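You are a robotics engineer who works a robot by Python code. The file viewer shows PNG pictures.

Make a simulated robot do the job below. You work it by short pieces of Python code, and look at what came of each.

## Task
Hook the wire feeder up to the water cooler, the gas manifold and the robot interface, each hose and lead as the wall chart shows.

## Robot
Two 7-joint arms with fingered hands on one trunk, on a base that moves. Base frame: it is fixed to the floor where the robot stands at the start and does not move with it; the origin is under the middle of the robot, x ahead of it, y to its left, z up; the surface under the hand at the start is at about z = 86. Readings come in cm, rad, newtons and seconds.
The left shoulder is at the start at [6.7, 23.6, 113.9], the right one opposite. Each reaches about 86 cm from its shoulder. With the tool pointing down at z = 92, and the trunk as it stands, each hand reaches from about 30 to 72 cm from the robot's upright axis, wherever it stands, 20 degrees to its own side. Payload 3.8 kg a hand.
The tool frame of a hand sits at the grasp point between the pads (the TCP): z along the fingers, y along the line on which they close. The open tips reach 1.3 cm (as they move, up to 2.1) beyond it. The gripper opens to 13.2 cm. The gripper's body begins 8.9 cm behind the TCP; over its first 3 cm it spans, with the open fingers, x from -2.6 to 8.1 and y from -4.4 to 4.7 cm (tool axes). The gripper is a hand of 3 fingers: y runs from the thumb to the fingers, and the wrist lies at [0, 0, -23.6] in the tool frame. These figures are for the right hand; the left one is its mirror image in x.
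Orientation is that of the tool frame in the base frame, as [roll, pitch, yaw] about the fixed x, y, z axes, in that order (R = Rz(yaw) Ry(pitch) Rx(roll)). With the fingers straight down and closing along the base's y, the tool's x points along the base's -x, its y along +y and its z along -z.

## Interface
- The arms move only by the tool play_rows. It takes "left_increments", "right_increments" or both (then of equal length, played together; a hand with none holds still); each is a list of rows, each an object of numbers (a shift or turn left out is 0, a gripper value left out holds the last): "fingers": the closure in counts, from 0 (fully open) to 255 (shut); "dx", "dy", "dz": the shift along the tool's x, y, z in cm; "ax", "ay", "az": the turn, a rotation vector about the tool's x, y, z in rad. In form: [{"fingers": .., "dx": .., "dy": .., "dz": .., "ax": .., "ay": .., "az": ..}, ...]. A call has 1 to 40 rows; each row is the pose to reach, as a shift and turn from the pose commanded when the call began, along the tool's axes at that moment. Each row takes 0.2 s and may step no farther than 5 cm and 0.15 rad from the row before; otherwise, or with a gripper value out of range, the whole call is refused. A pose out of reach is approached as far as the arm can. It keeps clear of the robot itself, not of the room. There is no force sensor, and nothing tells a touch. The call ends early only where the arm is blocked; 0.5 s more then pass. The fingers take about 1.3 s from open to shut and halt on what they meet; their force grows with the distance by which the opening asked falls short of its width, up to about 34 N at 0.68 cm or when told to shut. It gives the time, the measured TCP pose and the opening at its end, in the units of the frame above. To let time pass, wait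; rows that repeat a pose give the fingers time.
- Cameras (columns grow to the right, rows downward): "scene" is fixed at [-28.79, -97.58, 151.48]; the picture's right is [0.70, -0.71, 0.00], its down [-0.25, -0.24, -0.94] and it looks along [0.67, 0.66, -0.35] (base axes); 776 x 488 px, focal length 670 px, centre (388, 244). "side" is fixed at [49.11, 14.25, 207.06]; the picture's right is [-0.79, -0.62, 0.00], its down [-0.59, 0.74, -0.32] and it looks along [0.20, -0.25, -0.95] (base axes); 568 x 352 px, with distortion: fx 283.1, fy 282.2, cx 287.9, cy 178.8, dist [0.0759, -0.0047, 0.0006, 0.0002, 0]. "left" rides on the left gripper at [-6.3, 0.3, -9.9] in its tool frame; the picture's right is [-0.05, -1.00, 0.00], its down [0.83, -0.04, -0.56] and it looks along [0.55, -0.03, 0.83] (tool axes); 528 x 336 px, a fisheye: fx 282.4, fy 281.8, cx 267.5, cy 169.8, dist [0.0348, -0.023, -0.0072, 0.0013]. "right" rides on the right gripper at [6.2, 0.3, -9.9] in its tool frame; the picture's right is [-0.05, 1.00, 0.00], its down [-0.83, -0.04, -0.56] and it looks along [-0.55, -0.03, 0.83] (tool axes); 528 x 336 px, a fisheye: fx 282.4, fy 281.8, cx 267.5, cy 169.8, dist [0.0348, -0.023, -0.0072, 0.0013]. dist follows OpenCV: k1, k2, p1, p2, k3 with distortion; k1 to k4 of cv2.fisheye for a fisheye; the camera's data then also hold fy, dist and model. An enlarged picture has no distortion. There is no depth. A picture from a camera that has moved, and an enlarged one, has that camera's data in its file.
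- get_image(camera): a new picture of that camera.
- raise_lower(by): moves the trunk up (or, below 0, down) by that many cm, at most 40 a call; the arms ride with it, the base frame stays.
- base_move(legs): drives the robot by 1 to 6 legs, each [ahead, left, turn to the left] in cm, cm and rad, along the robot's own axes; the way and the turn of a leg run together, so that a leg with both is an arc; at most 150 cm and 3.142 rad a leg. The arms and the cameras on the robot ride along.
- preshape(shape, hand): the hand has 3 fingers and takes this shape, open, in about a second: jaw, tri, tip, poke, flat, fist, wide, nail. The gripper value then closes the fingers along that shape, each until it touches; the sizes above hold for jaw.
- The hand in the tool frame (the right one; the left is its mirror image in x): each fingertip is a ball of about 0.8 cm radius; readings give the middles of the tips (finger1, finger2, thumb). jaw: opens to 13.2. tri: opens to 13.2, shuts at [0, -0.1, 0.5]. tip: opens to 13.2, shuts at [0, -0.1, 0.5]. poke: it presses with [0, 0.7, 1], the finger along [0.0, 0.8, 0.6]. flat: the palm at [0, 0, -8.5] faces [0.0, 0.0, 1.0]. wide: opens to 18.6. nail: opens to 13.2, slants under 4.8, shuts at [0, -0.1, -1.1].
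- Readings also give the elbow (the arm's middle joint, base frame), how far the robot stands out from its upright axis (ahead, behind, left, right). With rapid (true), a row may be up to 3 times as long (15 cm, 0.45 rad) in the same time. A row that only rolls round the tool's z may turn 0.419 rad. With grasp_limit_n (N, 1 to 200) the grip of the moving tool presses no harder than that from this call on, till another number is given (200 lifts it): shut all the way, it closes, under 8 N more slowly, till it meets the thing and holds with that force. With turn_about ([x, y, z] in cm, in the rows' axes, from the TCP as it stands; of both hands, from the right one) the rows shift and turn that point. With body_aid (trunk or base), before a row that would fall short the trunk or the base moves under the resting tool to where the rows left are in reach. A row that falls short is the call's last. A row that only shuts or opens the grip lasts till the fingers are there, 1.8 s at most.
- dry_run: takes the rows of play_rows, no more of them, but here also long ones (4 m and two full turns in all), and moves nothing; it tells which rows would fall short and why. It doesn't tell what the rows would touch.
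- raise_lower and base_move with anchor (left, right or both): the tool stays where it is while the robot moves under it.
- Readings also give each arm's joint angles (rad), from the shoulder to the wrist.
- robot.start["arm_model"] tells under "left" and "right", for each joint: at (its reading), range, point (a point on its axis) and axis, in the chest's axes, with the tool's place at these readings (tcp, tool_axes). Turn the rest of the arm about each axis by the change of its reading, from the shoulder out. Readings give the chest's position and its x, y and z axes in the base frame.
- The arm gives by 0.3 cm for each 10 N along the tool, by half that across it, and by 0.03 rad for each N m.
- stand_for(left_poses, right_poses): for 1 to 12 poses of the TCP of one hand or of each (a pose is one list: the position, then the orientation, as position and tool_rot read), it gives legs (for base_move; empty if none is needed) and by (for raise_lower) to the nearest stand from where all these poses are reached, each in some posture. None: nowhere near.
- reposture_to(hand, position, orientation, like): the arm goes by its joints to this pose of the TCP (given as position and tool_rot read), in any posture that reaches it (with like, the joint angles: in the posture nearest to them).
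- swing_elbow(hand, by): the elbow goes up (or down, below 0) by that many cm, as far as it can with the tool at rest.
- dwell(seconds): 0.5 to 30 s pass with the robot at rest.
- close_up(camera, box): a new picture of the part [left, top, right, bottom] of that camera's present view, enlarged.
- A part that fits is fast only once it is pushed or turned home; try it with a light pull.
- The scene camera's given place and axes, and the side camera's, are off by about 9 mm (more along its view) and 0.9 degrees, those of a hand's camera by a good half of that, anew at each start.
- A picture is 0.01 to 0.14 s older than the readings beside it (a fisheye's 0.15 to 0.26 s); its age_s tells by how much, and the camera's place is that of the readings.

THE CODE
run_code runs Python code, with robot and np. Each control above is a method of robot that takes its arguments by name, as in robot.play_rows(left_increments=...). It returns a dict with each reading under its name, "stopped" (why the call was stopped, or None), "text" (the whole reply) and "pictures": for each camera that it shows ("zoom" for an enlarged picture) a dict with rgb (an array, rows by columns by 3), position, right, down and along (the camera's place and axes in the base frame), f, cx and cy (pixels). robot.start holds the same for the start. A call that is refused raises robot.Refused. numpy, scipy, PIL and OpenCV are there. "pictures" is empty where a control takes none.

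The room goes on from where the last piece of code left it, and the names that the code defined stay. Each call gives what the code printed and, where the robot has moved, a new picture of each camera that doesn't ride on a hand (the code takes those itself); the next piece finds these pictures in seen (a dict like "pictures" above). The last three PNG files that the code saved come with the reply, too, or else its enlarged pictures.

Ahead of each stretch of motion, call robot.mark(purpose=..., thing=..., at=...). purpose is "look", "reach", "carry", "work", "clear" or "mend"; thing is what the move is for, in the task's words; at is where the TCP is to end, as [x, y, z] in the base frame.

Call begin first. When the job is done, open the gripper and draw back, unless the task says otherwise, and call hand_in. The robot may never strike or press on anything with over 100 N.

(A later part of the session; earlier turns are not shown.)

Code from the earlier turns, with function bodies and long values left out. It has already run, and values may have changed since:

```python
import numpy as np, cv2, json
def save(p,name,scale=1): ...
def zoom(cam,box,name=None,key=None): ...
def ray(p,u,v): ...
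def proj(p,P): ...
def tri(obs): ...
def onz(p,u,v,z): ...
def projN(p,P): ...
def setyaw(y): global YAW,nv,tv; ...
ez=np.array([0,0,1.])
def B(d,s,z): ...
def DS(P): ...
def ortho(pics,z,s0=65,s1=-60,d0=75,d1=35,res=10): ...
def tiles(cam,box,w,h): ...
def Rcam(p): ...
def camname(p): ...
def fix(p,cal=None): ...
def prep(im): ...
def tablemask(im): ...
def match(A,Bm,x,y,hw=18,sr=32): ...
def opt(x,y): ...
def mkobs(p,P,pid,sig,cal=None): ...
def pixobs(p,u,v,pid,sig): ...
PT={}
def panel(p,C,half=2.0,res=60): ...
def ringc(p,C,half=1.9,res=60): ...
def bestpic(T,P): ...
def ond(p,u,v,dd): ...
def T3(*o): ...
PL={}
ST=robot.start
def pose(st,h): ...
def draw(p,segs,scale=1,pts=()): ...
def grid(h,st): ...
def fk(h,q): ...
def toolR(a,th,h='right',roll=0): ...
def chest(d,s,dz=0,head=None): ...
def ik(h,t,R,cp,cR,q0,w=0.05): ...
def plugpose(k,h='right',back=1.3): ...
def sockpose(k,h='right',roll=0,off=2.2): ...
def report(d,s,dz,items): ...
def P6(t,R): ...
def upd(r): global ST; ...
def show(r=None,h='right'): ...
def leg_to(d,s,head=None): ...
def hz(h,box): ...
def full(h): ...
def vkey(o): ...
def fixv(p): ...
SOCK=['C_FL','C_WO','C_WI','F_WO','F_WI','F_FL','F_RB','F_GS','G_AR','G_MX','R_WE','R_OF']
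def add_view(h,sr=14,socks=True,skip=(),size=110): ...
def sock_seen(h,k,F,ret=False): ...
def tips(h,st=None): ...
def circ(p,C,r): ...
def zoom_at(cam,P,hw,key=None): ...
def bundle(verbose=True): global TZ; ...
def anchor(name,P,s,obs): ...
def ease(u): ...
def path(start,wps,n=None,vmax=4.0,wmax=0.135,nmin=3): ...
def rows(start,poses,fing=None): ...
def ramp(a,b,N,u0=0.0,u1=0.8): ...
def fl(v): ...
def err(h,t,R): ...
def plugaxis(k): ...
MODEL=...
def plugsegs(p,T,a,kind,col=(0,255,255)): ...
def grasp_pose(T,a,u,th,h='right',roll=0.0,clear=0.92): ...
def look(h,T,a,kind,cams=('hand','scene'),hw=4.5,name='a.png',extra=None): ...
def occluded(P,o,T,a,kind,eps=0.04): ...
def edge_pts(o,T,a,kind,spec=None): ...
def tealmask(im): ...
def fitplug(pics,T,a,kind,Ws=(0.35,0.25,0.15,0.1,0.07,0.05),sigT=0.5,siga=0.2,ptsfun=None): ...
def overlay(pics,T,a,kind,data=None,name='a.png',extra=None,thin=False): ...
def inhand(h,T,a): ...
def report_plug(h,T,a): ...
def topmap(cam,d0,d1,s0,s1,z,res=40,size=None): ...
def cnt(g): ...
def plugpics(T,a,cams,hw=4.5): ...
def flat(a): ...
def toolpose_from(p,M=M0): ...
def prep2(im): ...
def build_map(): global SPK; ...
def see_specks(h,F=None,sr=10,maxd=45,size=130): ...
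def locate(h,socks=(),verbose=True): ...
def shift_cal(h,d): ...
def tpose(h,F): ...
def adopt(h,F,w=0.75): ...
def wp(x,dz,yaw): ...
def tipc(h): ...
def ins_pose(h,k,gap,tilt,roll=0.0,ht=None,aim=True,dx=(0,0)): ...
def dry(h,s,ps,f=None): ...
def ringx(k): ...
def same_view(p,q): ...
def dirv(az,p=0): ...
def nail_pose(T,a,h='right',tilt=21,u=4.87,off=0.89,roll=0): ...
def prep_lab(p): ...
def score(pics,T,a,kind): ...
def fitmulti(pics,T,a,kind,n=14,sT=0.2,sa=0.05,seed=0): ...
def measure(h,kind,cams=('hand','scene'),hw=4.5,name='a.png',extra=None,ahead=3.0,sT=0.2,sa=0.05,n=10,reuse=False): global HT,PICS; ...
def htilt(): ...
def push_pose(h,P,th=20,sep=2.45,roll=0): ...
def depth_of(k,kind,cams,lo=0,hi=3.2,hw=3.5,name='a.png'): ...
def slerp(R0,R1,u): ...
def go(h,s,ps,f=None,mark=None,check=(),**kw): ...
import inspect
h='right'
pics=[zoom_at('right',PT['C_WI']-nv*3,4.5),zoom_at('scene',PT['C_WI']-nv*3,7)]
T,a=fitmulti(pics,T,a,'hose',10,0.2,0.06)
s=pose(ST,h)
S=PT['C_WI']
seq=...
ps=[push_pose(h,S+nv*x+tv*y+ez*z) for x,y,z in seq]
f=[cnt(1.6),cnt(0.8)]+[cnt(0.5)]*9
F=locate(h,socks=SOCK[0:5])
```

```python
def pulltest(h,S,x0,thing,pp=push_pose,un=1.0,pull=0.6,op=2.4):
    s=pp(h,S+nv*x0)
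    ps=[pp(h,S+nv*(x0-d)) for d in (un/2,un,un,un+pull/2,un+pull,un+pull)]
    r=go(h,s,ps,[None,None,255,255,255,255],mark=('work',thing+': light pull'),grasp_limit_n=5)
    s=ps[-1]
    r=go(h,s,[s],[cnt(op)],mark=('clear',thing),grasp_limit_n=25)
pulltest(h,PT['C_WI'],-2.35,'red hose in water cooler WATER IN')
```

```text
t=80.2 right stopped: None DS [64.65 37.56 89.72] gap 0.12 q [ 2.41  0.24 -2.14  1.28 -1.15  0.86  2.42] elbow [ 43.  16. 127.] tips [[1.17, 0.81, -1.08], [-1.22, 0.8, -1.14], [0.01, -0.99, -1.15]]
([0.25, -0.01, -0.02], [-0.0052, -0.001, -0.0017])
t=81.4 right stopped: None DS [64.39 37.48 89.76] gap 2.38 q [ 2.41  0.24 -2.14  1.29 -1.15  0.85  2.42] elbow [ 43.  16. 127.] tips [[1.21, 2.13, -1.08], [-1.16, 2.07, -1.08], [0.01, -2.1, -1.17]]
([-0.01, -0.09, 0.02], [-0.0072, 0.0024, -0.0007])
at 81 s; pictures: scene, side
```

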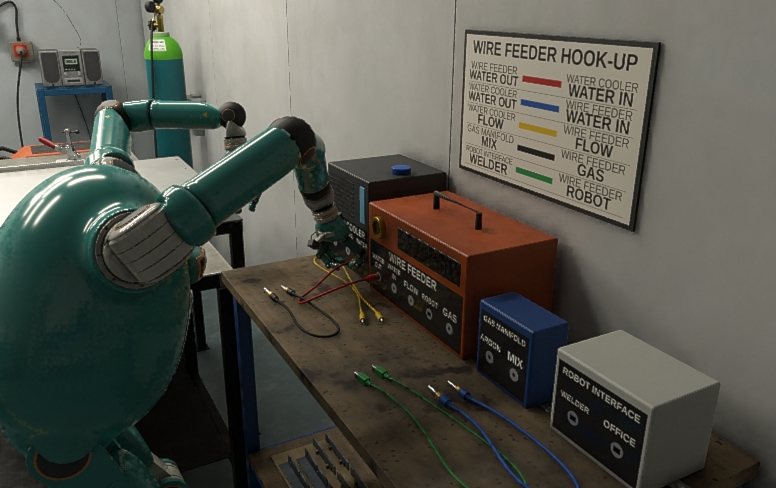

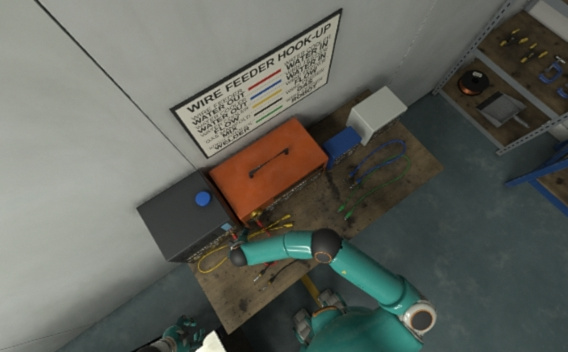

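```python
F=locate(h,socks=SOCK[0:5]); adopt(h,F)
x=depth_of('C_WI','hose',['right','scene'])
print([DS(t).round(2) for t in tips(h)])
```

```text
located right specks 15 socks 1 inliers 15 med 0.75 corr [-0.0665, 0.0596, 0.1239, 0.0009, -0.0009, 0.0011]
picture - reading [-0.    0.11 -0.01] [-0.001  -0.0009  0.0014]
right depth 2.92 score 102
scene depth 2.96 score 40
depth 2.96 of 2.87
[array([62.05, 38.82, 90.05]), array([64.02, 39.93, 90.75]), array([64.95, 35.73, 91.21])]
at 81 s; pictures: a.png
```

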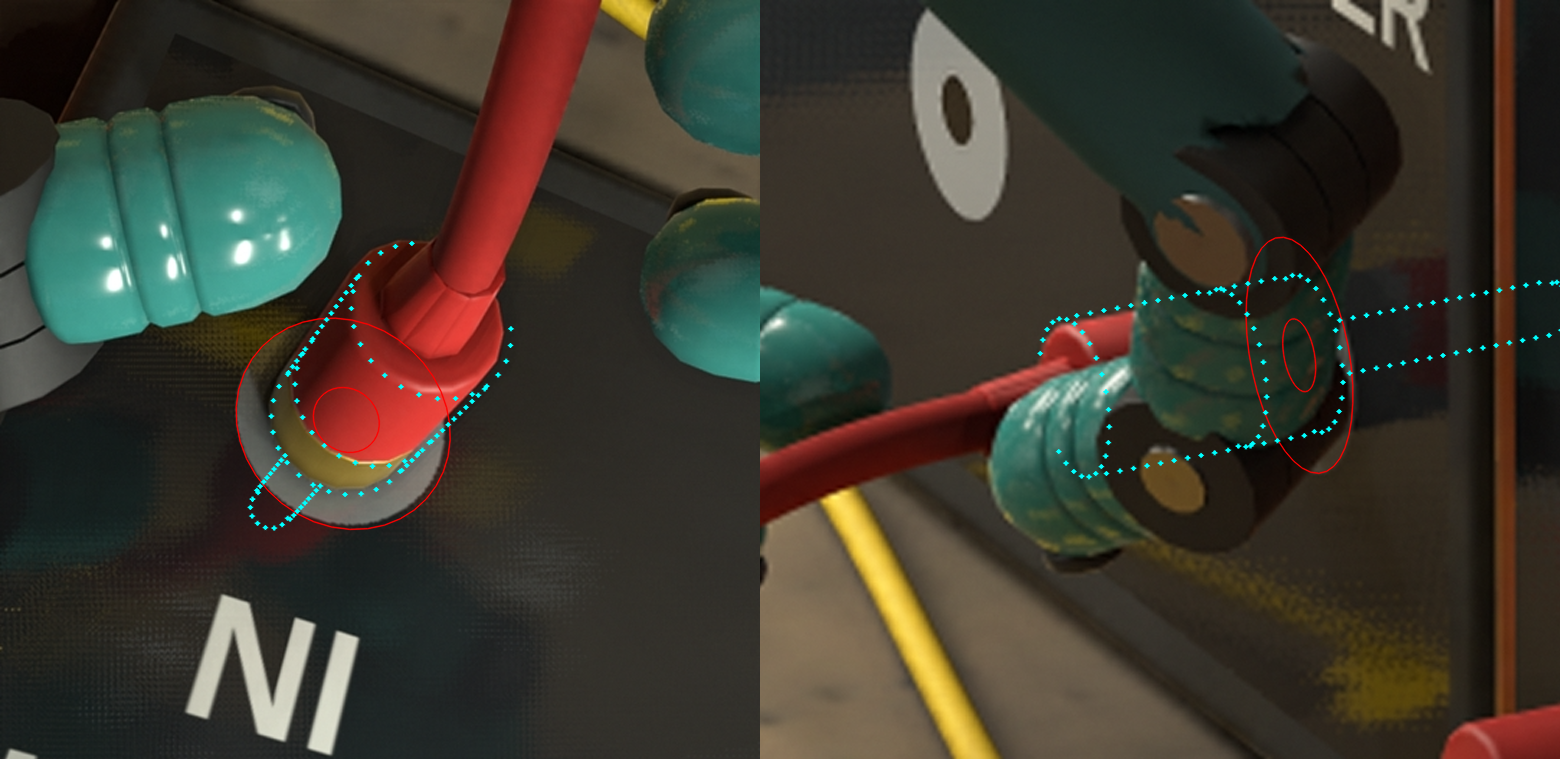

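```python
print({k:v for k,v in ST.items() if k not in('text','pictures')})
print([ (j['range']) for j in robot.start['arm_model']['left']['joints']] if 'joints' in robot.start['arm_model']['left'] else robot.start['arm_model']['left'])
im=topmap('scene',70,40,60,5,86.5,res=28); save(im,'a.png')
p=zoom_at('scene',B(55,26,87),16); save(p,'b.png',1.5)
```

```text
{'stopped': None, 'time': 81.4, 'left_position': [62.59, 47.4, 101.02], 'left_tool_rot': [3.137, -0.247, -1.853], 'left_finger_gap': 2.09, 'left_shape': 'jaw', 'left_fingertips': [[-1.15, 1.76, 0.59], [1.19, 1.85, 0.45], [-0.03, -1.94, 0.4]], 'left_joint angles': [1.318, 1.888, -0.826, 2.021, -1.031, 1.443, 0.541], 'left_elbow': [42.45, 73.37, 122.99], 'right_position': [np.float64(72.3002207456496), np.float64(18.146175707647185), np.float64(89.75170760913635)], 'right_tool_rot': [-2.96, 0.297, -2.884], 'right_finger_gap': 2.38, 'right_shape': 'nail', 'right_fingertips': [[1.21, 2.13, -1.08], [-1.16, 2.07, -1.08], [0.01, -2.1, -1.17]], 'right_joint angles': [2.41, 0.241, -2.143, 1.292, -1.15, 0.853, 2.423], 'right_elbow': [45.66, 2.92, 127.28], "right joints allow a turn about the tool's z of": [0.873, -5.411], 'trunk travel left (down, up)': [-42.8, 5.3], 'robot x, y, heading': [16.17, 24.34, -0.281], 'stands out': [58.8, 28.0, 61.7, 30.9], 'chest position': [17.94, 23.82, 113.18], 'chest axes': [[0.9066, -0.261, -0.3317], [0.2766, 0.961, 0.0], [0.3187, -0.0918, 0.9434]]}
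{'at': [1.6914, 1.0273, -0.90932, 2.25619, -1.36397, 1.78704, 0.05637], 'range': [[-1.15192, 2.96706], [-0.40143, 2.56563], [-2.56563, 2.56563], [0.03491, 2.51327], [-2.86234, 2.86234], [-2.00713, 2.00713], [-3.00197, 3.00197]], 'point': [[2.0, 17.39, 0.0], [4.03, 23.62, 2.18], [11.2, 29.5, 4.91], [29.25, 40.98, 12.67], [30.61, 31.67, 15.95], [28.12, 11.93, 19.68], [29.95, 11.93, 14.49]], 'axis': [[0.0, -0.9553, -0.2955], [-0.1202, -0.2934, 0.9484], [-0.7415, -0.6087, -0.2823], [0.5004, -0.2214, -0.837], [0.1233, 0.9751, -0.1842], [0.9415, -0.0563, 0.3324], [-0.3329, 0.0002, 0.943]], 'slides': [False, False, False, False, False, False, False], 'tcp': [35.99, 11.93, -2.61], 'tool_axes': [[-0.943, 0.0, -0.3329], [0.0, 1.0, -0.0002], [0.3329, -0.0002, -0.943]]}
at 81 s; pictures: a.png, b.png
```

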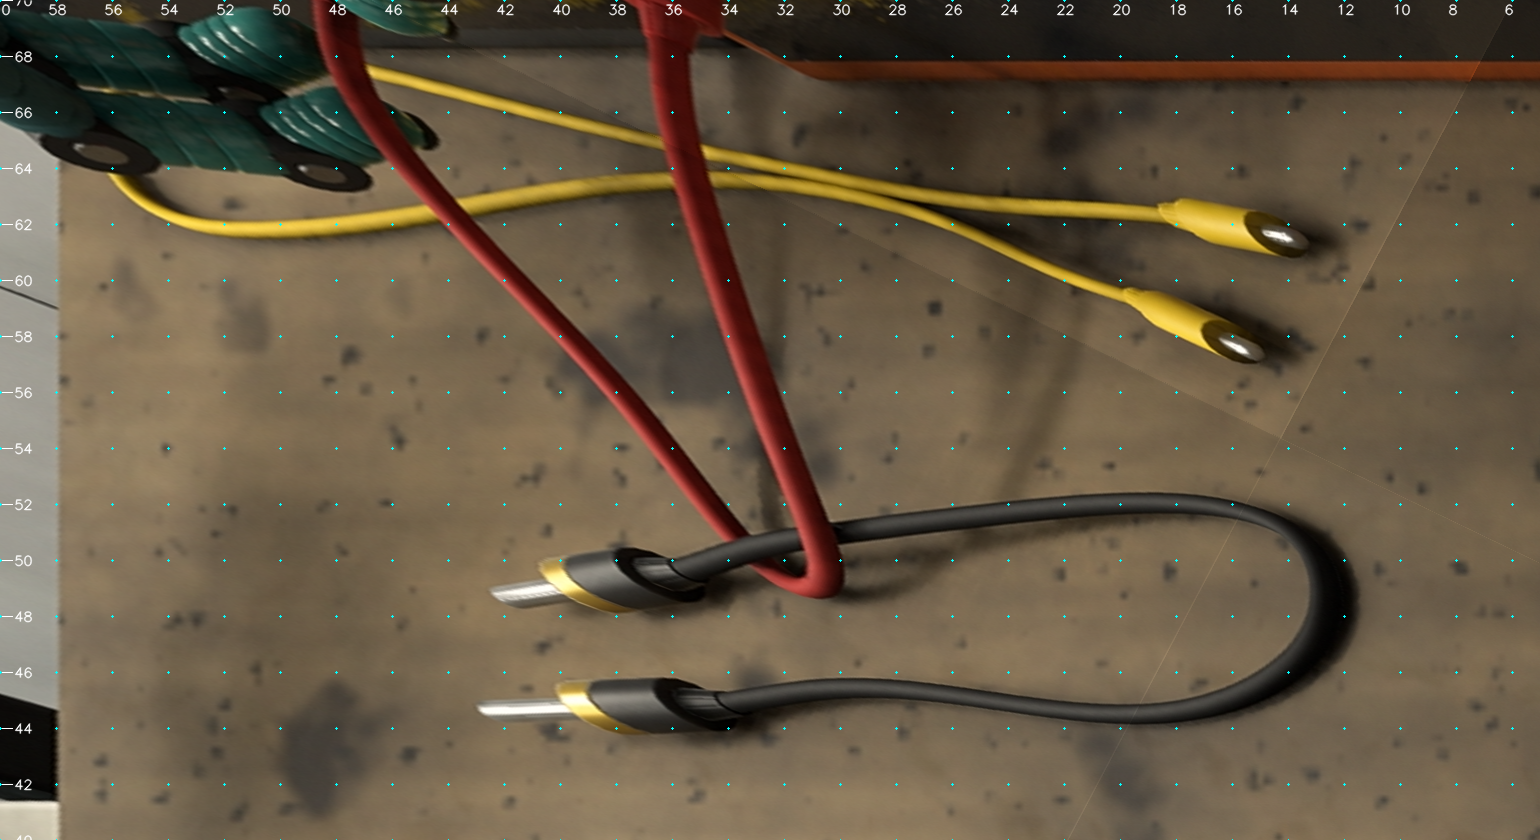

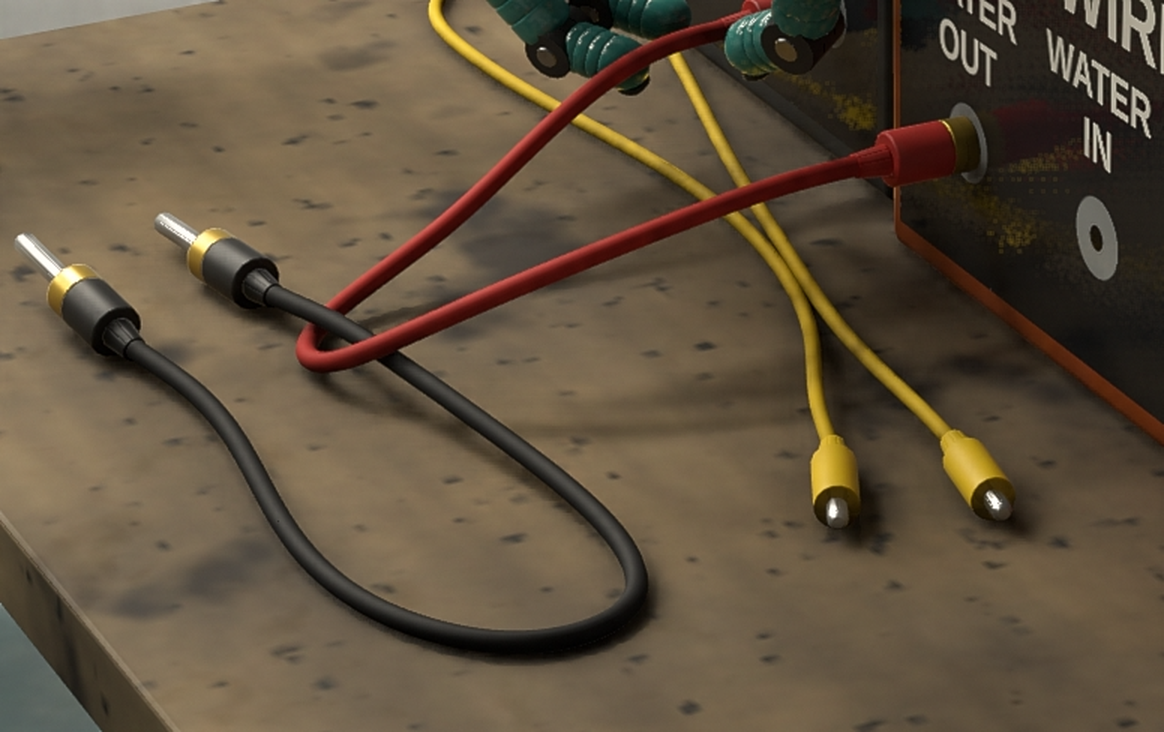

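```python
YP={}
for k,T0,az in (('y1',B(57.3,14.8,86.62),-115),('y2',B(61.5,13.4,86.62),-98)):
    a0=dirv(az,0); pics=[zoom_at('scene',T0-a0*2,5),zoom_at('side',T0-a0*2,7)]
    T1,a1=fitmulti(pics[:1],T0,a0,'yel',8,0.2,0.05); v=DS(a1)
    print(k,DS(T1).round(2),np.degrees(np.arctan2(v[1],v[0])).round(1),np.degrees(np.arcsin(v[2])).round(1)); YP[k]=(T1,a1); overlay(pics,T1,a1,'yel',name=k+'.png')
```

```text
scores [119, 119, 119, 118, 118, 118] spread [0.0, 0.02, 0.05, 0.02, 0.19, 0.01]
y1 [59.06 18.46 84.65] -114.9 1.5
scores [119, 119, 119, 119, 119, 119] spread [0.0, 0.14, 0.08, 0.15, 0.31, 0.27]
y2 [63.84 17.98 84.01] -101.3 1.3
at 81 s; pictures: y1.png, y2.png
```

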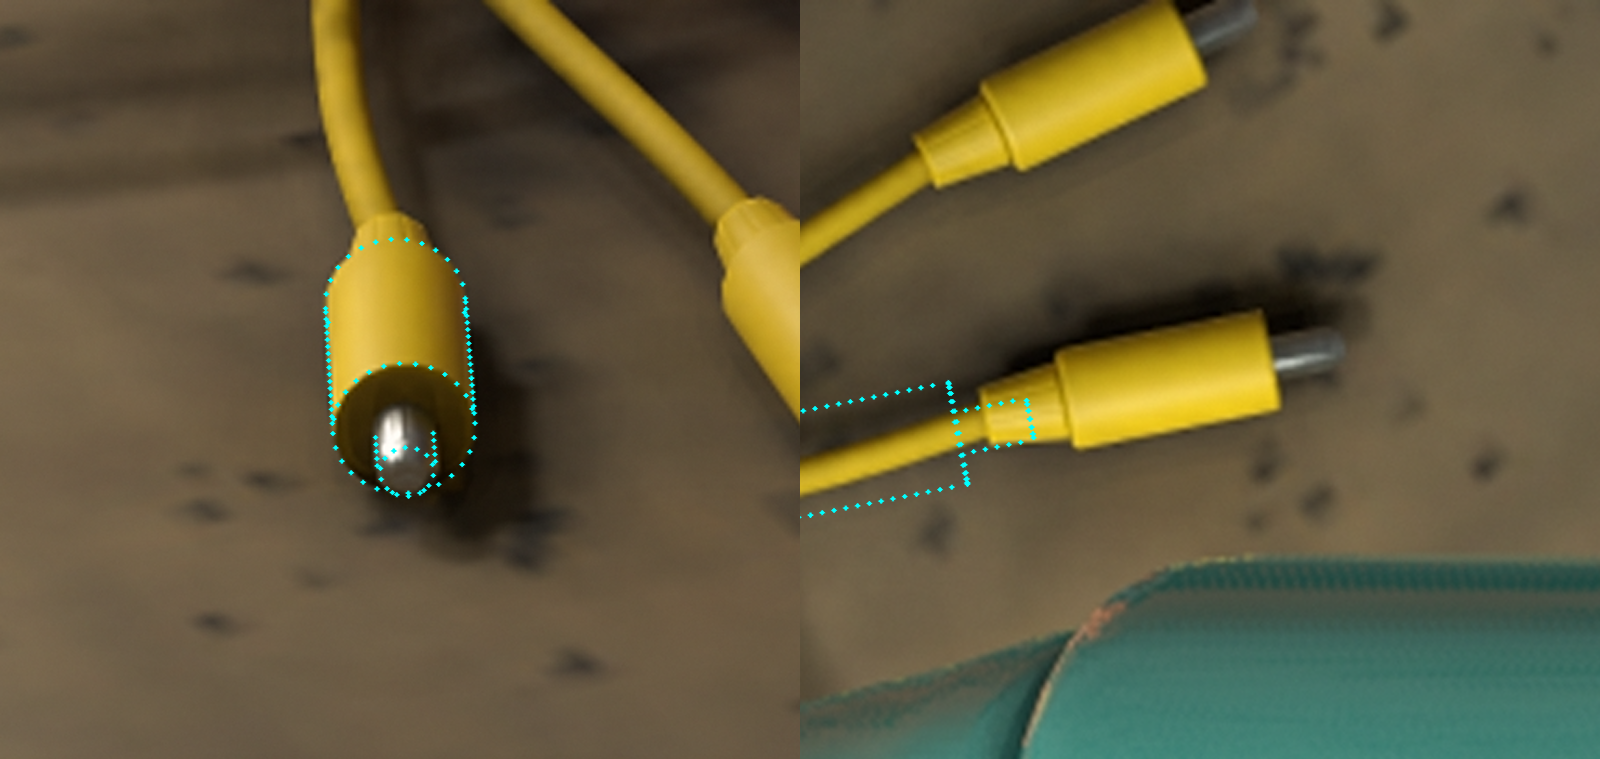

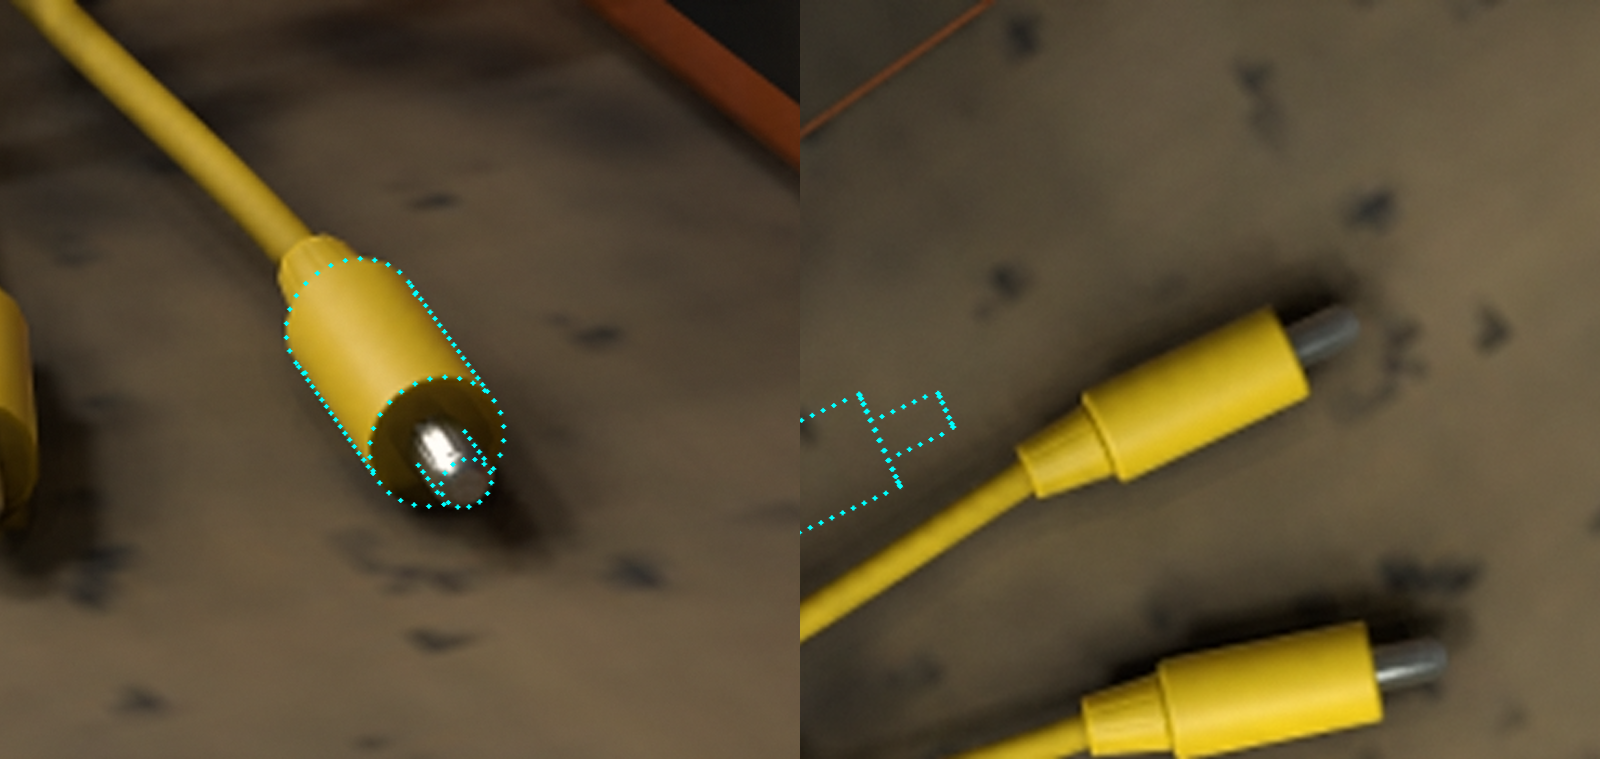

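```python
YPIC={}
for k,T0,az in (('y1',B(57.3,14.8,86.62),-115),('y2',B(61.5,13.4,86.62),-100)):
    a0=dirv(az,0); pics=[zoom_at('scene',T0-a0*2,5),zoom_at('side',T0-a0*2,7)]; YPIC[k]=pics
    YP[k]=fitmulti(pics,T0,a0,'yel',8,0.15,0.04)
best=[]
for Lp in (0.85,0.9,0.95):
  for Lb in (2.5,2.6,2.7):
    for rb in (0.58,0.61,0.64):
        MODEL['t']=[(0,0.25,Lp,0.25),(Lp,rb,Lp+Lb,rb),(Lp+Lb,0.44,Lp+Lb+1,0.33)]
        tot=0
        for k in YP:
            T1,a1,_=fitplug(YPIC[k],*YP[k],'t',(0.1,0.06,0.05)); tot+=score(YPIC[k],T1,a1,'t')
        best.append((tot,Lp,Lb,rb))
best.sort(reverse=True); print(np.round(best[:6],2))
_,Lp,Lb,rb=best[0]; MODEL['yel']=[(0,0.25,Lp,0.25),(Lp,rb,Lp+Lb,rb),(Lp+Lb,0.44,Lp+Lb+1,0.33)]
for k in YP:
    T1,a1,_=fitplug(YPIC[k],*YP[k],'yel',(0.1,0.06,0.05)); YP[k]=(T1,a1); v=DS(a1)
    print(k,DS(T1).round(2),np.degrees(np.arctan2(v[1],v[0])).round(1),np.degrees(np.arcsin(v[2])).round(1)); overlay(YPIC[k],T1,a1,'yel',name=k+'.png')
```

```text
scores [243, 243, 243, 243, 242, 242] spread [0.0, 0.0, 0.0, 0.0, 0.0, 0.0]
scores [234, 234, 234, 234, 234, 234] spread [0.0, 0.01, 0.0, 0.0, 0.01, 0.0]
[[485.26   0.9    2.6    0.61]
 [483.15   0.95   2.7    0.61]
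 [479.79   0.9    2.7    0.61]
 [478.85   0.95   2.6    0.61]
 [475.04   0.95   2.7    0.64]
 [473.92   0.95   2.6    0.64]]
y1 [57.3  14.94 86.63] -115.0 1.3
y2 [61.35 13.38 86.63] -100.9 1.2
at 81 s; pictures: y1.png, y2.png
```

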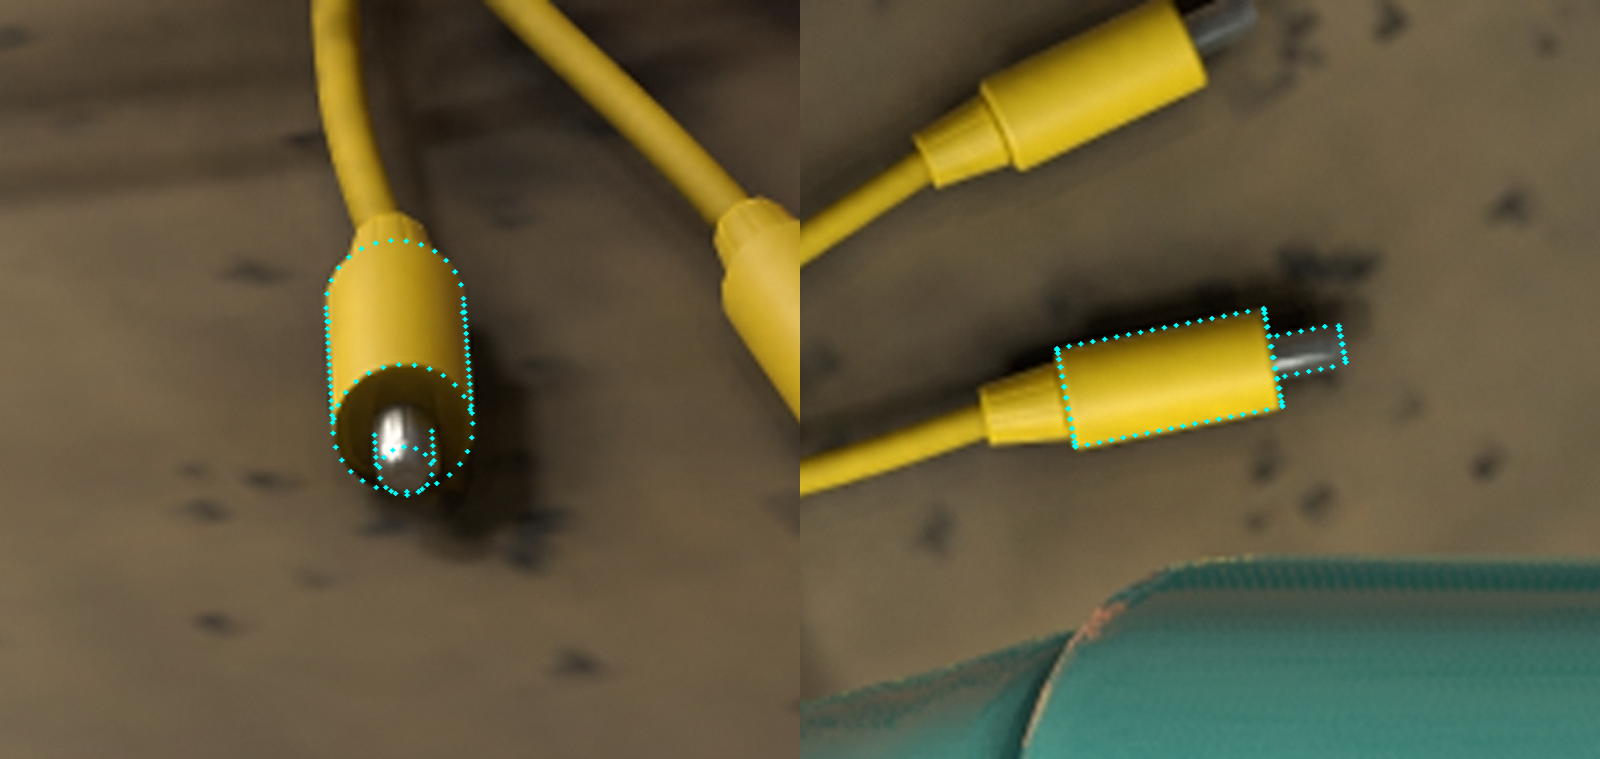

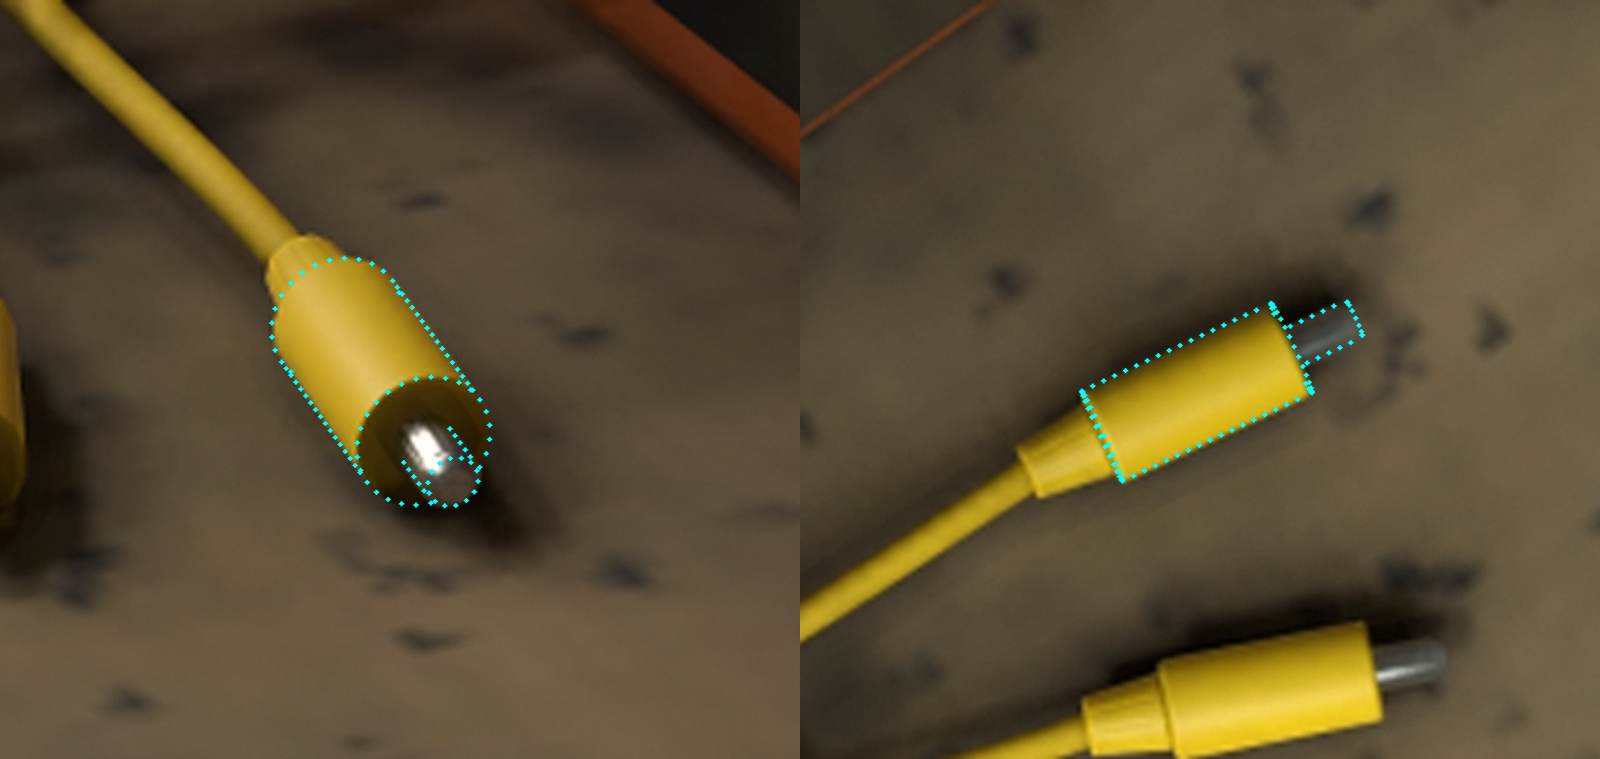

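```python
def htnom(h,u=2.9,off=0.78,tilt=21):
    t,R=nail_pose(np.zeros(3),nv,h,tilt,u,off); return R.T@(-t),R.T@nv
for hh in ('left','right'):
    ht=htnom(hh)
    tg=[('y1',nail_pose(*YP['y1'],hh,21,2.9,0.78)),('y2',nail_pose(*YP['y2'],hh,21,2.9,0.78))]+[(k,ins_pose(hh,k,g,np.radians(21),ht=ht)) for k in('C_FL','F_FL') for g in (1.0,-0.9)]
    for bd,bs in ((9,28),(4,28),(0,28),(9,20),(4,20)):
        cp,cR=chest(bd,bs); print(hh,bd,bs)
        for k,(t,R) in tg:
            q0=np.array(ST[hh+'_joint angles']); 
            if hh=='left': q0=np.array([2.3,0.4,-2.0,1.3,-1.1,0.8,0.8 if k[0]=='y' else 2.6])
            elif k[0]=='y': q0=np.array([2.3,0.4,-2.0,1.3,-1.1,0.8,-1.3])
            q,e,m,el=ik(hh,t,R,cp,cR,q0); print('   ',k,q.round(2),'e %.2f m %.2f'%(e,m),el.round(0))
```

```text
left 9 28
    y1 [ 1.89  0.47 -1.51  1.25 -1.17  1.12  0.63] e 0.00 m 0.88 [ 48.  51. 114.]
    y2 [ 1.89  0.43 -1.5   1.15 -1.23  1.08  0.83] e 0.00 m 0.83 [ 48.  50. 114.]
    C_FL [ 1.44  1.27 -1.03  1.89 -1.89  1.36  2.55] e 0.00 m 0.45 [ 37.  76. 113.]
    C_FL [ 1.52  1.25 -1.12  1.81 -1.87  1.31  2.52] e 0.00 m 0.48 [ 38.  75. 114.]
    F_FL [ 2.44  0.04 -2.16  1.06 -1.    0.91  2.88] e 0.00 m 0.12 [ 41.  35. 126.]
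    F_FL [ 2.34  0.06 -2.04  0.96 -1.14  1.01  2.85] e 0.00 m 0.15 [ 43.  36. 123.]
left 4 28
    y1 [ 1.9   0.36 -1.52  0.93 -1.08  1.2   0.41] e 0.00 m 0.76 [ 43.  48. 113.]
    y2 [ 1.9   0.29 -1.5   0.77 -1.12  1.17  0.59] e 0.00 m 0.69 [ 42.  45. 113.]
    C_FL [ 1.66  1.21 -1.29  1.67 -1.8   1.23  2.46] e 0.00 m 0.54 [ 34.  74. 116.]
    C_FL [ 1.73  1.18 -1.39  1.58 -1.75  1.17  2.42] e 0.00 m 0.58 [ 35.  72. 117.]
    F_FL [ 2.    0.04 -1.37  0.73 -1.84  1.35  2.73] e 0.00 m 0.28 [ 39.  37. 114.]
    F_FL [ 2.08 -0.04 -1.58  0.52 -1.57  1.25  2.6 ] e 0.00 m 0.37 [ 38.  34. 115.]
left 0 28
    y1 [ 1.91  0.17 -1.53  0.47 -0.99  1.34  0.17] e 0.00 m 0.43 [ 37.  42. 112.]
    y2 [ 1.92  0.04 -1.57  0.19 -0.95  1.3   0.28] e 0.61 m 0.16 [ 36.  38. 111.]
    C_FL [ 1.79  1.13 -1.46  1.47 -1.7   1.13  2.37] e 0.00 m 0.64 [ 32.  71. 117.]
    C_FL [ 1.82  1.08 -1.51  1.36 -1.65  1.11  2.31] e 0.00 m 0.69 [ 33.  69. 118.]
    F_FL [ 2.07 -0.17 -1.58  0.19 -1.52  1.23  2.4 ] e 0.50 m 0.16 [ 32.  31. 114.]
    F_FL [ 2.06 -0.16 -1.58  0.19 -1.52  1.19  2.38] e 1.50 m 0.16 [ 32.  31. 113.]
left 9 20
    y1 [ 1.84  0.7  -1.51  1.45 -1.18  1.11  0.59] e 0.00 m 0.90 [ 47.  50. 115.]
    y2 [ 1.84  0.66 -1.5   1.37 -1.24  1.07  0.81] e 0.00 m 0.94 [ 47.  49. 114.]
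    C_FL [ 1.63  1.49 -1.37  1.84 -1.73  1.1   2.38] e 0.00 m 0.62 [ 33.  71. 118.]
    C_FL [ 1.68  1.45 -1.41  1.76 -1.7   1.09  2.34] e 0.00 m 0.66 [ 34.  70. 119.]
    F_FL [ 2.56  0.2  -2.32  1.4  -0.96  0.69  2.9 ] e 0.00 m 0.10 [ 41.  31. 131.]
    F_FL [ 2.47  0.25 -2.23  1.32 -1.07  0.78  2.89] e 0.00 m 0.11 [ 43.  32. 129.]
left 4 20
    y1 [ 1.85  0.6  -1.52  1.17 -1.09  1.18  0.4 ] e 0.00 m 0.83 [ 43.  47. 114.]
    y2 [ 1.85  0.55 -1.5   1.06 -1.14  1.14  0.61] e 0.00 m 0.87 [ 43.  46. 114.]
    C_FL [ 1.73  1.37 -1.47  1.62 -1.66  1.07  2.27] e 0.00 m 0.73 [ 31.  68. 118.]
    C_FL [ 1.76  1.32 -1.49  1.53 -1.63  1.06  2.23] e 0.00 m 0.78 [ 32.  67. 118.]
    F_FL [ 2.29  0.3  -2.01  1.16 -1.28  0.97  2.85] e 0.00 m 0.16 [ 40.  35. 124.]
    F_FL [ 1.83  0.27 -1.16  1.05 -2.06  1.48  2.72] e 0.00 m 0.29 [ 42.  37. 111.]
right 9 28
    y1 [ 2.08  0.6  -1.87  1.39 -1.23  1.5  -1.61] e 0.00 m 0.51 [ 47.   3. 121.]
    y2 [ 2.07  0.6  -1.87  1.33 -1.33  1.49 -1.88] e 0.00 m 0.51 [ 47.   2. 120.]
    C_FL [ 2.15 -0.36 -1.59  0.19 -1.52  1.25  2.6 ] e 1.20 m 0.05 [ 36.  29. 114.]
    C_FL [ 2.13 -0.34 -1.59  0.19 -1.52  1.21  2.57] e 2.03 m 0.07 [ 37.  29. 114.]
    F_FL [ 1.46  1.01 -0.96  1.91 -2.02  1.56  2.73] e 0.00 m 0.27 [ 41. -14. 109.]
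    F_FL [ 1.5   1.   -0.99  1.83 -2.    1.52  2.69] e 0.00 m 0.31 [ 42. -14. 110.]
right 4 28
    y1 [ 2.05  0.5  -1.89  1.09 -1.21  1.54 -1.79] e 0.00 m 0.46 [ 43.   5. 119.]
    y2 [ 2.03  0.49 -1.86  1.02 -1.32  1.53 -2.07] e 0.00 m 0.47 [ 43.   5. 118.]
    C_FL [ 2.11 -0.3  -1.6   0.19 -1.53  1.15  2.54] e 3.43 m 0.10 [ 33.  28. 113.]
    C_FL [ 2.1  -0.28 -1.6   0.19 -1.54  1.11  2.52] e 4.33 m 0.12 [ 33.  28. 113.]
    F_FL [ 1.57  0.97 -1.08  1.69 -1.97  1.45  2.63] e 0.00 m 0.37 [ 38. -13. 111.]
    F_FL [ 1.62  0.96 -1.14  1.61 -1.94  1.4   2.59] e 0.00 m 0.41 [ 39. -12. 112.]
right 0 28
    y1 [ 2.01  0.37 -1.89  0.76 -1.21  1.61 -1.98] e 0.00 m 0.40 [ 39.   9. 116.]
    y2 [ 1.97  0.34 -1.84  0.63 -1.34  1.59 -2.29] e 0.00 m 0.42 [ 39.  10. 115.]
    C_FL [ 2.08 -0.26 -1.6   0.19 -1.54  1.06  2.5 ] e 5.35 m 0.14 [ 30.  27. 113.]
    C_FL [ 2.07 -0.25 -1.61  0.19 -1.54  1.02  2.49] e 6.31 m 0.15 [ 30.  27. 113.]
    F_FL [ 1.7   0.93 -1.23  1.5  -1.88  1.33  2.55] e 0.00 m 0.46 [ 35. -10. 114.]
    F_FL [ 1.77  0.91 -1.35  1.4  -1.81  1.26  2.5 ] e 0.00 m 0.50 [ 36.  -9. 115.]
right 9 20
    y1 [ 2.11  0.36 -1.88  1.15 -1.13  1.53 -1.61] e 0.00 m 0.48 [ 47.   2. 119.]
    y2 [ 2.09  0.36 -1.88  1.1  -1.24  1.53 -1.88] e 0.00 m 0.48 [ 47.   2. 119.]
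    C_FL [ 2.16 -0.39 -1.57  0.25 -1.57  1.11  2.7 ] e 5.48 m 0.01 [ 35.  22. 114.]
    C_FL [ 2.14 -0.39 -1.57  0.21 -1.58  1.07  2.66] e 6.25 m 0.01 [ 35.  22. 113.]
    F_FL [ 2.58  0.62 -2.45  1.81 -1.32  0.54  2.99] e 0.00 m 0.01 [ 41.  -4. 134.]
    F_FL [ 1.56  0.77 -1.    1.74 -2.08  1.61  2.78] e 0.00 m 0.22 [ 45. -15. 108.]
right 4 20
    y1 [ 2.06  0.24 -1.9   0.79 -1.13  1.61 -1.83] e 0.00 m 0.40 [ 42.   5. 117.]
    y2 [ 2.03  0.22 -1.87  0.7  -1.26  1.6  -2.12] e 0.00 m 0.41 [ 42.   6. 116.]
    C_FL [ 2.12 -0.37 -1.6   0.19 -1.56  1.01  2.62] e 7.59 m 0.03 [ 31.  22. 113.]
    C_FL [ 2.1  -0.35 -1.6   0.19 -1.58  0.97  2.61] e 8.45 m 0.05 [ 32.  21. 113.]
    F_FL [ 1.61  0.75 -1.06  1.6  -2.05  1.54  2.71] e 0.00 m 0.29 [ 41. -14. 110.]
    F_FL [ 1.65  0.74 -1.1   1.51 -2.02  1.49  2.67] e 0.00 m 0.33 [ 41. -13. 111.]
at 81 s; pictures: none, as the robot has not moved
```

```python
t,R=pose(ST,'right')
pa=zoom_at('right',t+R@[0,-3.6,-2.5],4.5); pb=zoom_at('scene',t+R@[0,-2,-3],8); pc=zoom_at('right',t+R@[1,3.6,-2.5],4.5)
print(pa['rgb'].shape,pb['rgb'].shape,pc['rgb'].shape)
save(pa,'a.png'); save(pb,'b.png',1.5); save(pc,'c.png')
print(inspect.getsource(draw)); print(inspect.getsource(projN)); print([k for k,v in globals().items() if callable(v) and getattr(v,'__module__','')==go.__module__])
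```

```text
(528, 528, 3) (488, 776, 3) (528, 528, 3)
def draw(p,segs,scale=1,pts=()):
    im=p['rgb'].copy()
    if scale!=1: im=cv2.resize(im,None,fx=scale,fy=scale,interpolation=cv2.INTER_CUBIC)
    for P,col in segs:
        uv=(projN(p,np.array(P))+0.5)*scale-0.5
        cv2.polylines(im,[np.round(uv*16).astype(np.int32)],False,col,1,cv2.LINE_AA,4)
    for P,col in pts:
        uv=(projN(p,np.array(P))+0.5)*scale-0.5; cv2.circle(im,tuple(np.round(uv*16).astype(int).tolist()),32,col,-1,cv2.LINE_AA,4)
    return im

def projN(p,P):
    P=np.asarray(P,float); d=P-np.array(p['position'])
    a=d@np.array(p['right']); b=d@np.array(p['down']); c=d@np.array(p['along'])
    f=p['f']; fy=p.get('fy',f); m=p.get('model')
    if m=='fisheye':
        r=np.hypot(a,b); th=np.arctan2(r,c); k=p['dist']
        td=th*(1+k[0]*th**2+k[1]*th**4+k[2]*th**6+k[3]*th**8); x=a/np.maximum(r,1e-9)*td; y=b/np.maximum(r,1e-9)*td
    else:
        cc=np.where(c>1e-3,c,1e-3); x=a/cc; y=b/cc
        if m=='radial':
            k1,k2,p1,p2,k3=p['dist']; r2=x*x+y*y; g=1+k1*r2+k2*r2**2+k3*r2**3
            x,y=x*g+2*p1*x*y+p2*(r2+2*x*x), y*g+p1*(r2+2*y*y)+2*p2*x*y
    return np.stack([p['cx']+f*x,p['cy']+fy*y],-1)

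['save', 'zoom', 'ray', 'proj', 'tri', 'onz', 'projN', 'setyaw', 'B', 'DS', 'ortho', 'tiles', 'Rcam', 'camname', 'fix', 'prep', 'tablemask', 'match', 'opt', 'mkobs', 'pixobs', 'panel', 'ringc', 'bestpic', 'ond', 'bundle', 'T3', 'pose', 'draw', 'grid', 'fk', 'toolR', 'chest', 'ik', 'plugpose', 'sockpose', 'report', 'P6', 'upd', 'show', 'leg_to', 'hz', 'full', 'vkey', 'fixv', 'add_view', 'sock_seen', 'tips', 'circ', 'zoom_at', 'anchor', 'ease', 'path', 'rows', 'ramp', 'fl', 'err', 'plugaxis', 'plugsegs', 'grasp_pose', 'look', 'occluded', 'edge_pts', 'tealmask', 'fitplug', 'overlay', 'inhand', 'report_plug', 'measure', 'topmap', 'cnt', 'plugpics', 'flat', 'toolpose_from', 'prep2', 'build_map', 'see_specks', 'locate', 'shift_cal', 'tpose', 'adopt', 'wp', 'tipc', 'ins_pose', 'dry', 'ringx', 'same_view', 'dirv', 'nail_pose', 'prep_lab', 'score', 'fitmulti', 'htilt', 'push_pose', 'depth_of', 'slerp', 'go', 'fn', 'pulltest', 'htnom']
at 81 s; pictures: a.png, b.png, c.png
```

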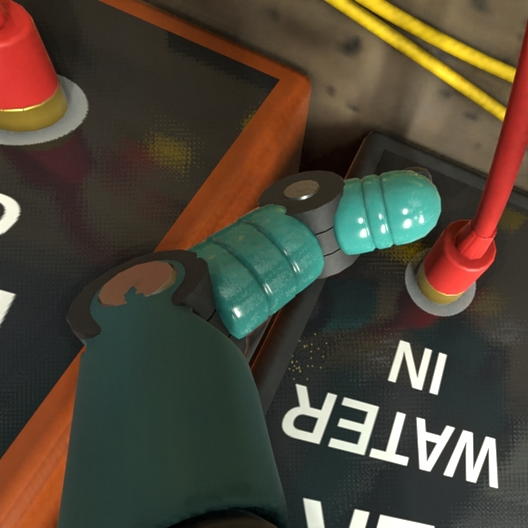

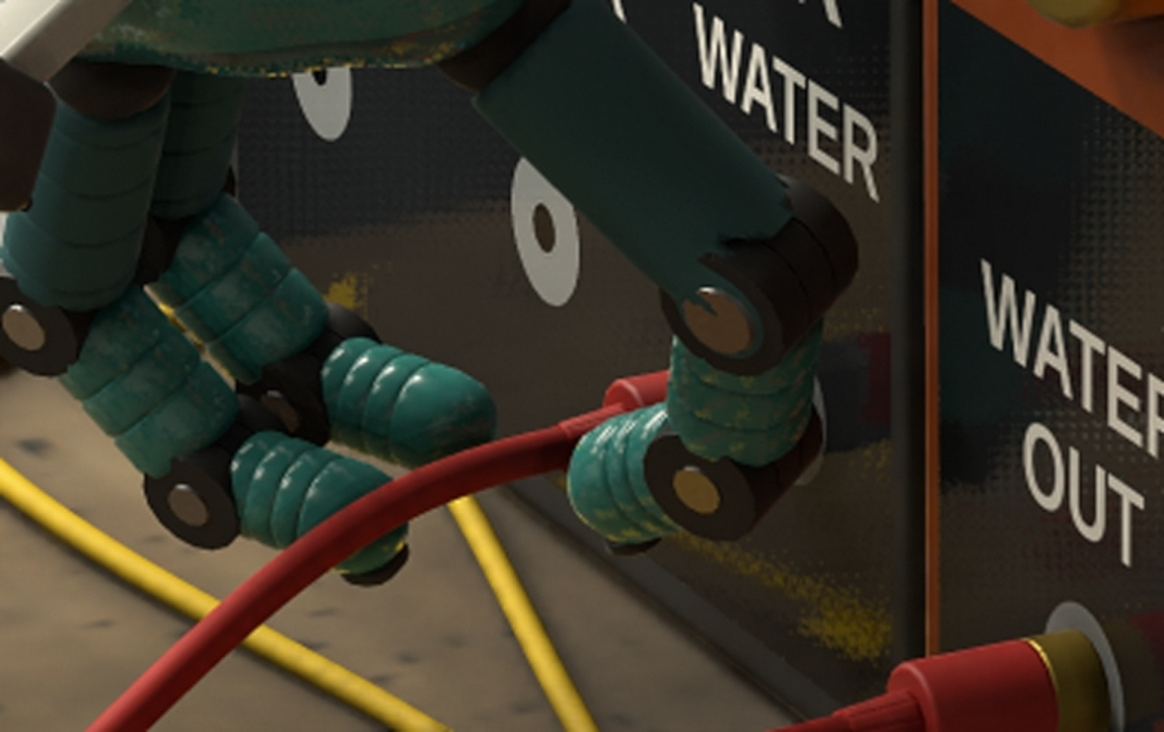

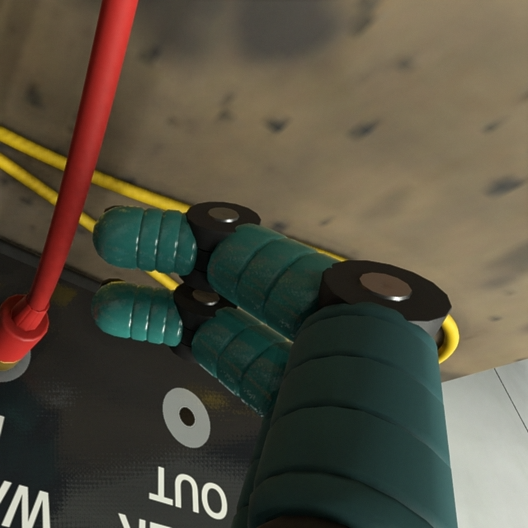

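```python
F=locate('right',socks=SOCK[0:5],verbose=False)
def tri2(pp):
    A=np.zeros((3,3)); b=np.zeros(3)
    for p,(u,v) in pp:
        p=fixv(p); d=np.array(p['along'])+(u-p['cx'])/p['f']*np.array(p['right'])+(v-p['cy'])/p['f']*np.array(p['down']); d/=np.linalg.norm(d); M=np.eye(3)-np.outer(d,d); A+=M; b+=M@np.array(p['position'])
    return np.linalg.solve(A,b)
for n,pp in (('thumb distal',[(pa,(301,189)),(pb,(696/1.5,490/1.5))]),('thumb middle',[(pa,(136,282)),(pb,(714/1.5,320/1.5))]),('finger distal',[(pc,(223,214)),(pb,(186/1.5,505/1.5))]),('finger middle',[(pc,(384,286)),(pb,(23/1.5,327/1.5))]),('thumb nail',[(pa,(422,170)),(pb,(630/1.5,550/1.5))]),('f nail',[(pc,(110,208)),(pb,(385/1.5,572/1.5))])):
    print(n,(R.T@(tri2(pp)-t)).round(2))
print(ST['right_fingertips'])
```

```text
thumb distal [ 0.97 -4.19 -1.77]
thumb middle [ 1.14 -5.8  -4.79]
finger distal [ 1.98  4.15 -1.74]
finger middle [ 1.97  5.85 -4.68]
thumb nail [ 0.28 -1.86 -0.06]
f nail [ 1.44  1.71 -0.25]
[[1.21, 2.13, -1.08], [-1.16, 2.07, -1.08], [0.01, -2.1, -1.17]]
at 81 s; pictures: 893_zoom.png, 894_zoom.png, 895_zoom.png
```

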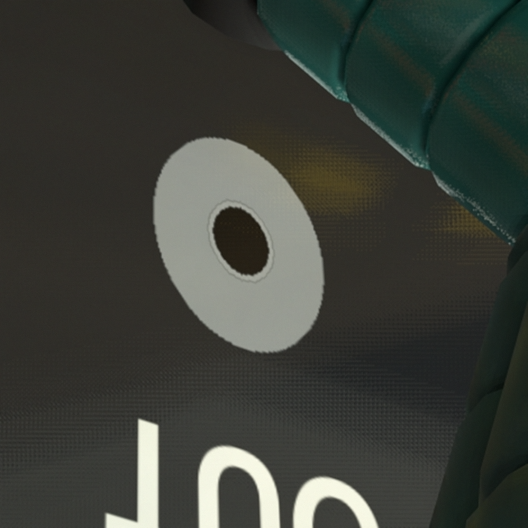

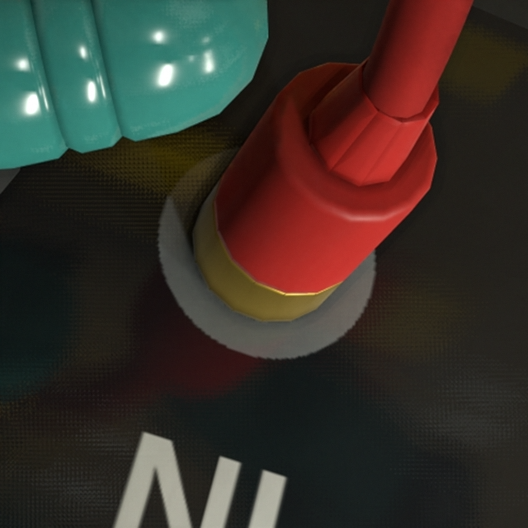

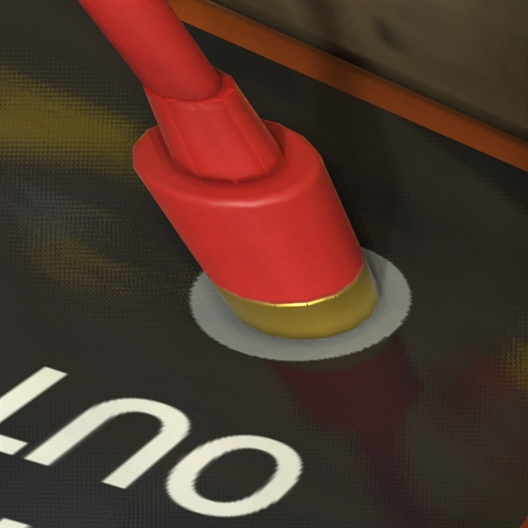

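```python
s=pose(ST,'right')
T0,E0=PL['b1']; a0=flat(T0-E0) if 'flat' in globals() else None
print(DS(T0),DS(E0),a0)
hv=nail_pose(T0,a0,'right',21,4.85,0.87); hv=(hv[0]+ez*3,hv[1])
d=robot.dry_run(right_increments=rows(s,[(s[0]+ez*8,s[1]),(hv[0]+ez*6,hv[1]),hv])); print(d['text']); print(d.keys())
```

```text
[ 55.70624381 -14.45942183  87.36224815] [ 56.34319663 -20.94287596  86.78055761] [0.18311258 0.98309195 0.        ]
every row is in reach
right fingertips at the last pose, as now bent (base frame): [[46.4, -34.9, 90.6], [46.9, -32.7, 91.5], [50.7, -34.6, 91.2]]
dict_keys(['stopped', 'text', 'every row is in reach', 'right fingertips at the last pose, as now bent (base frame)', 'pictures'])
at 81 s; pictures: scene, side
```

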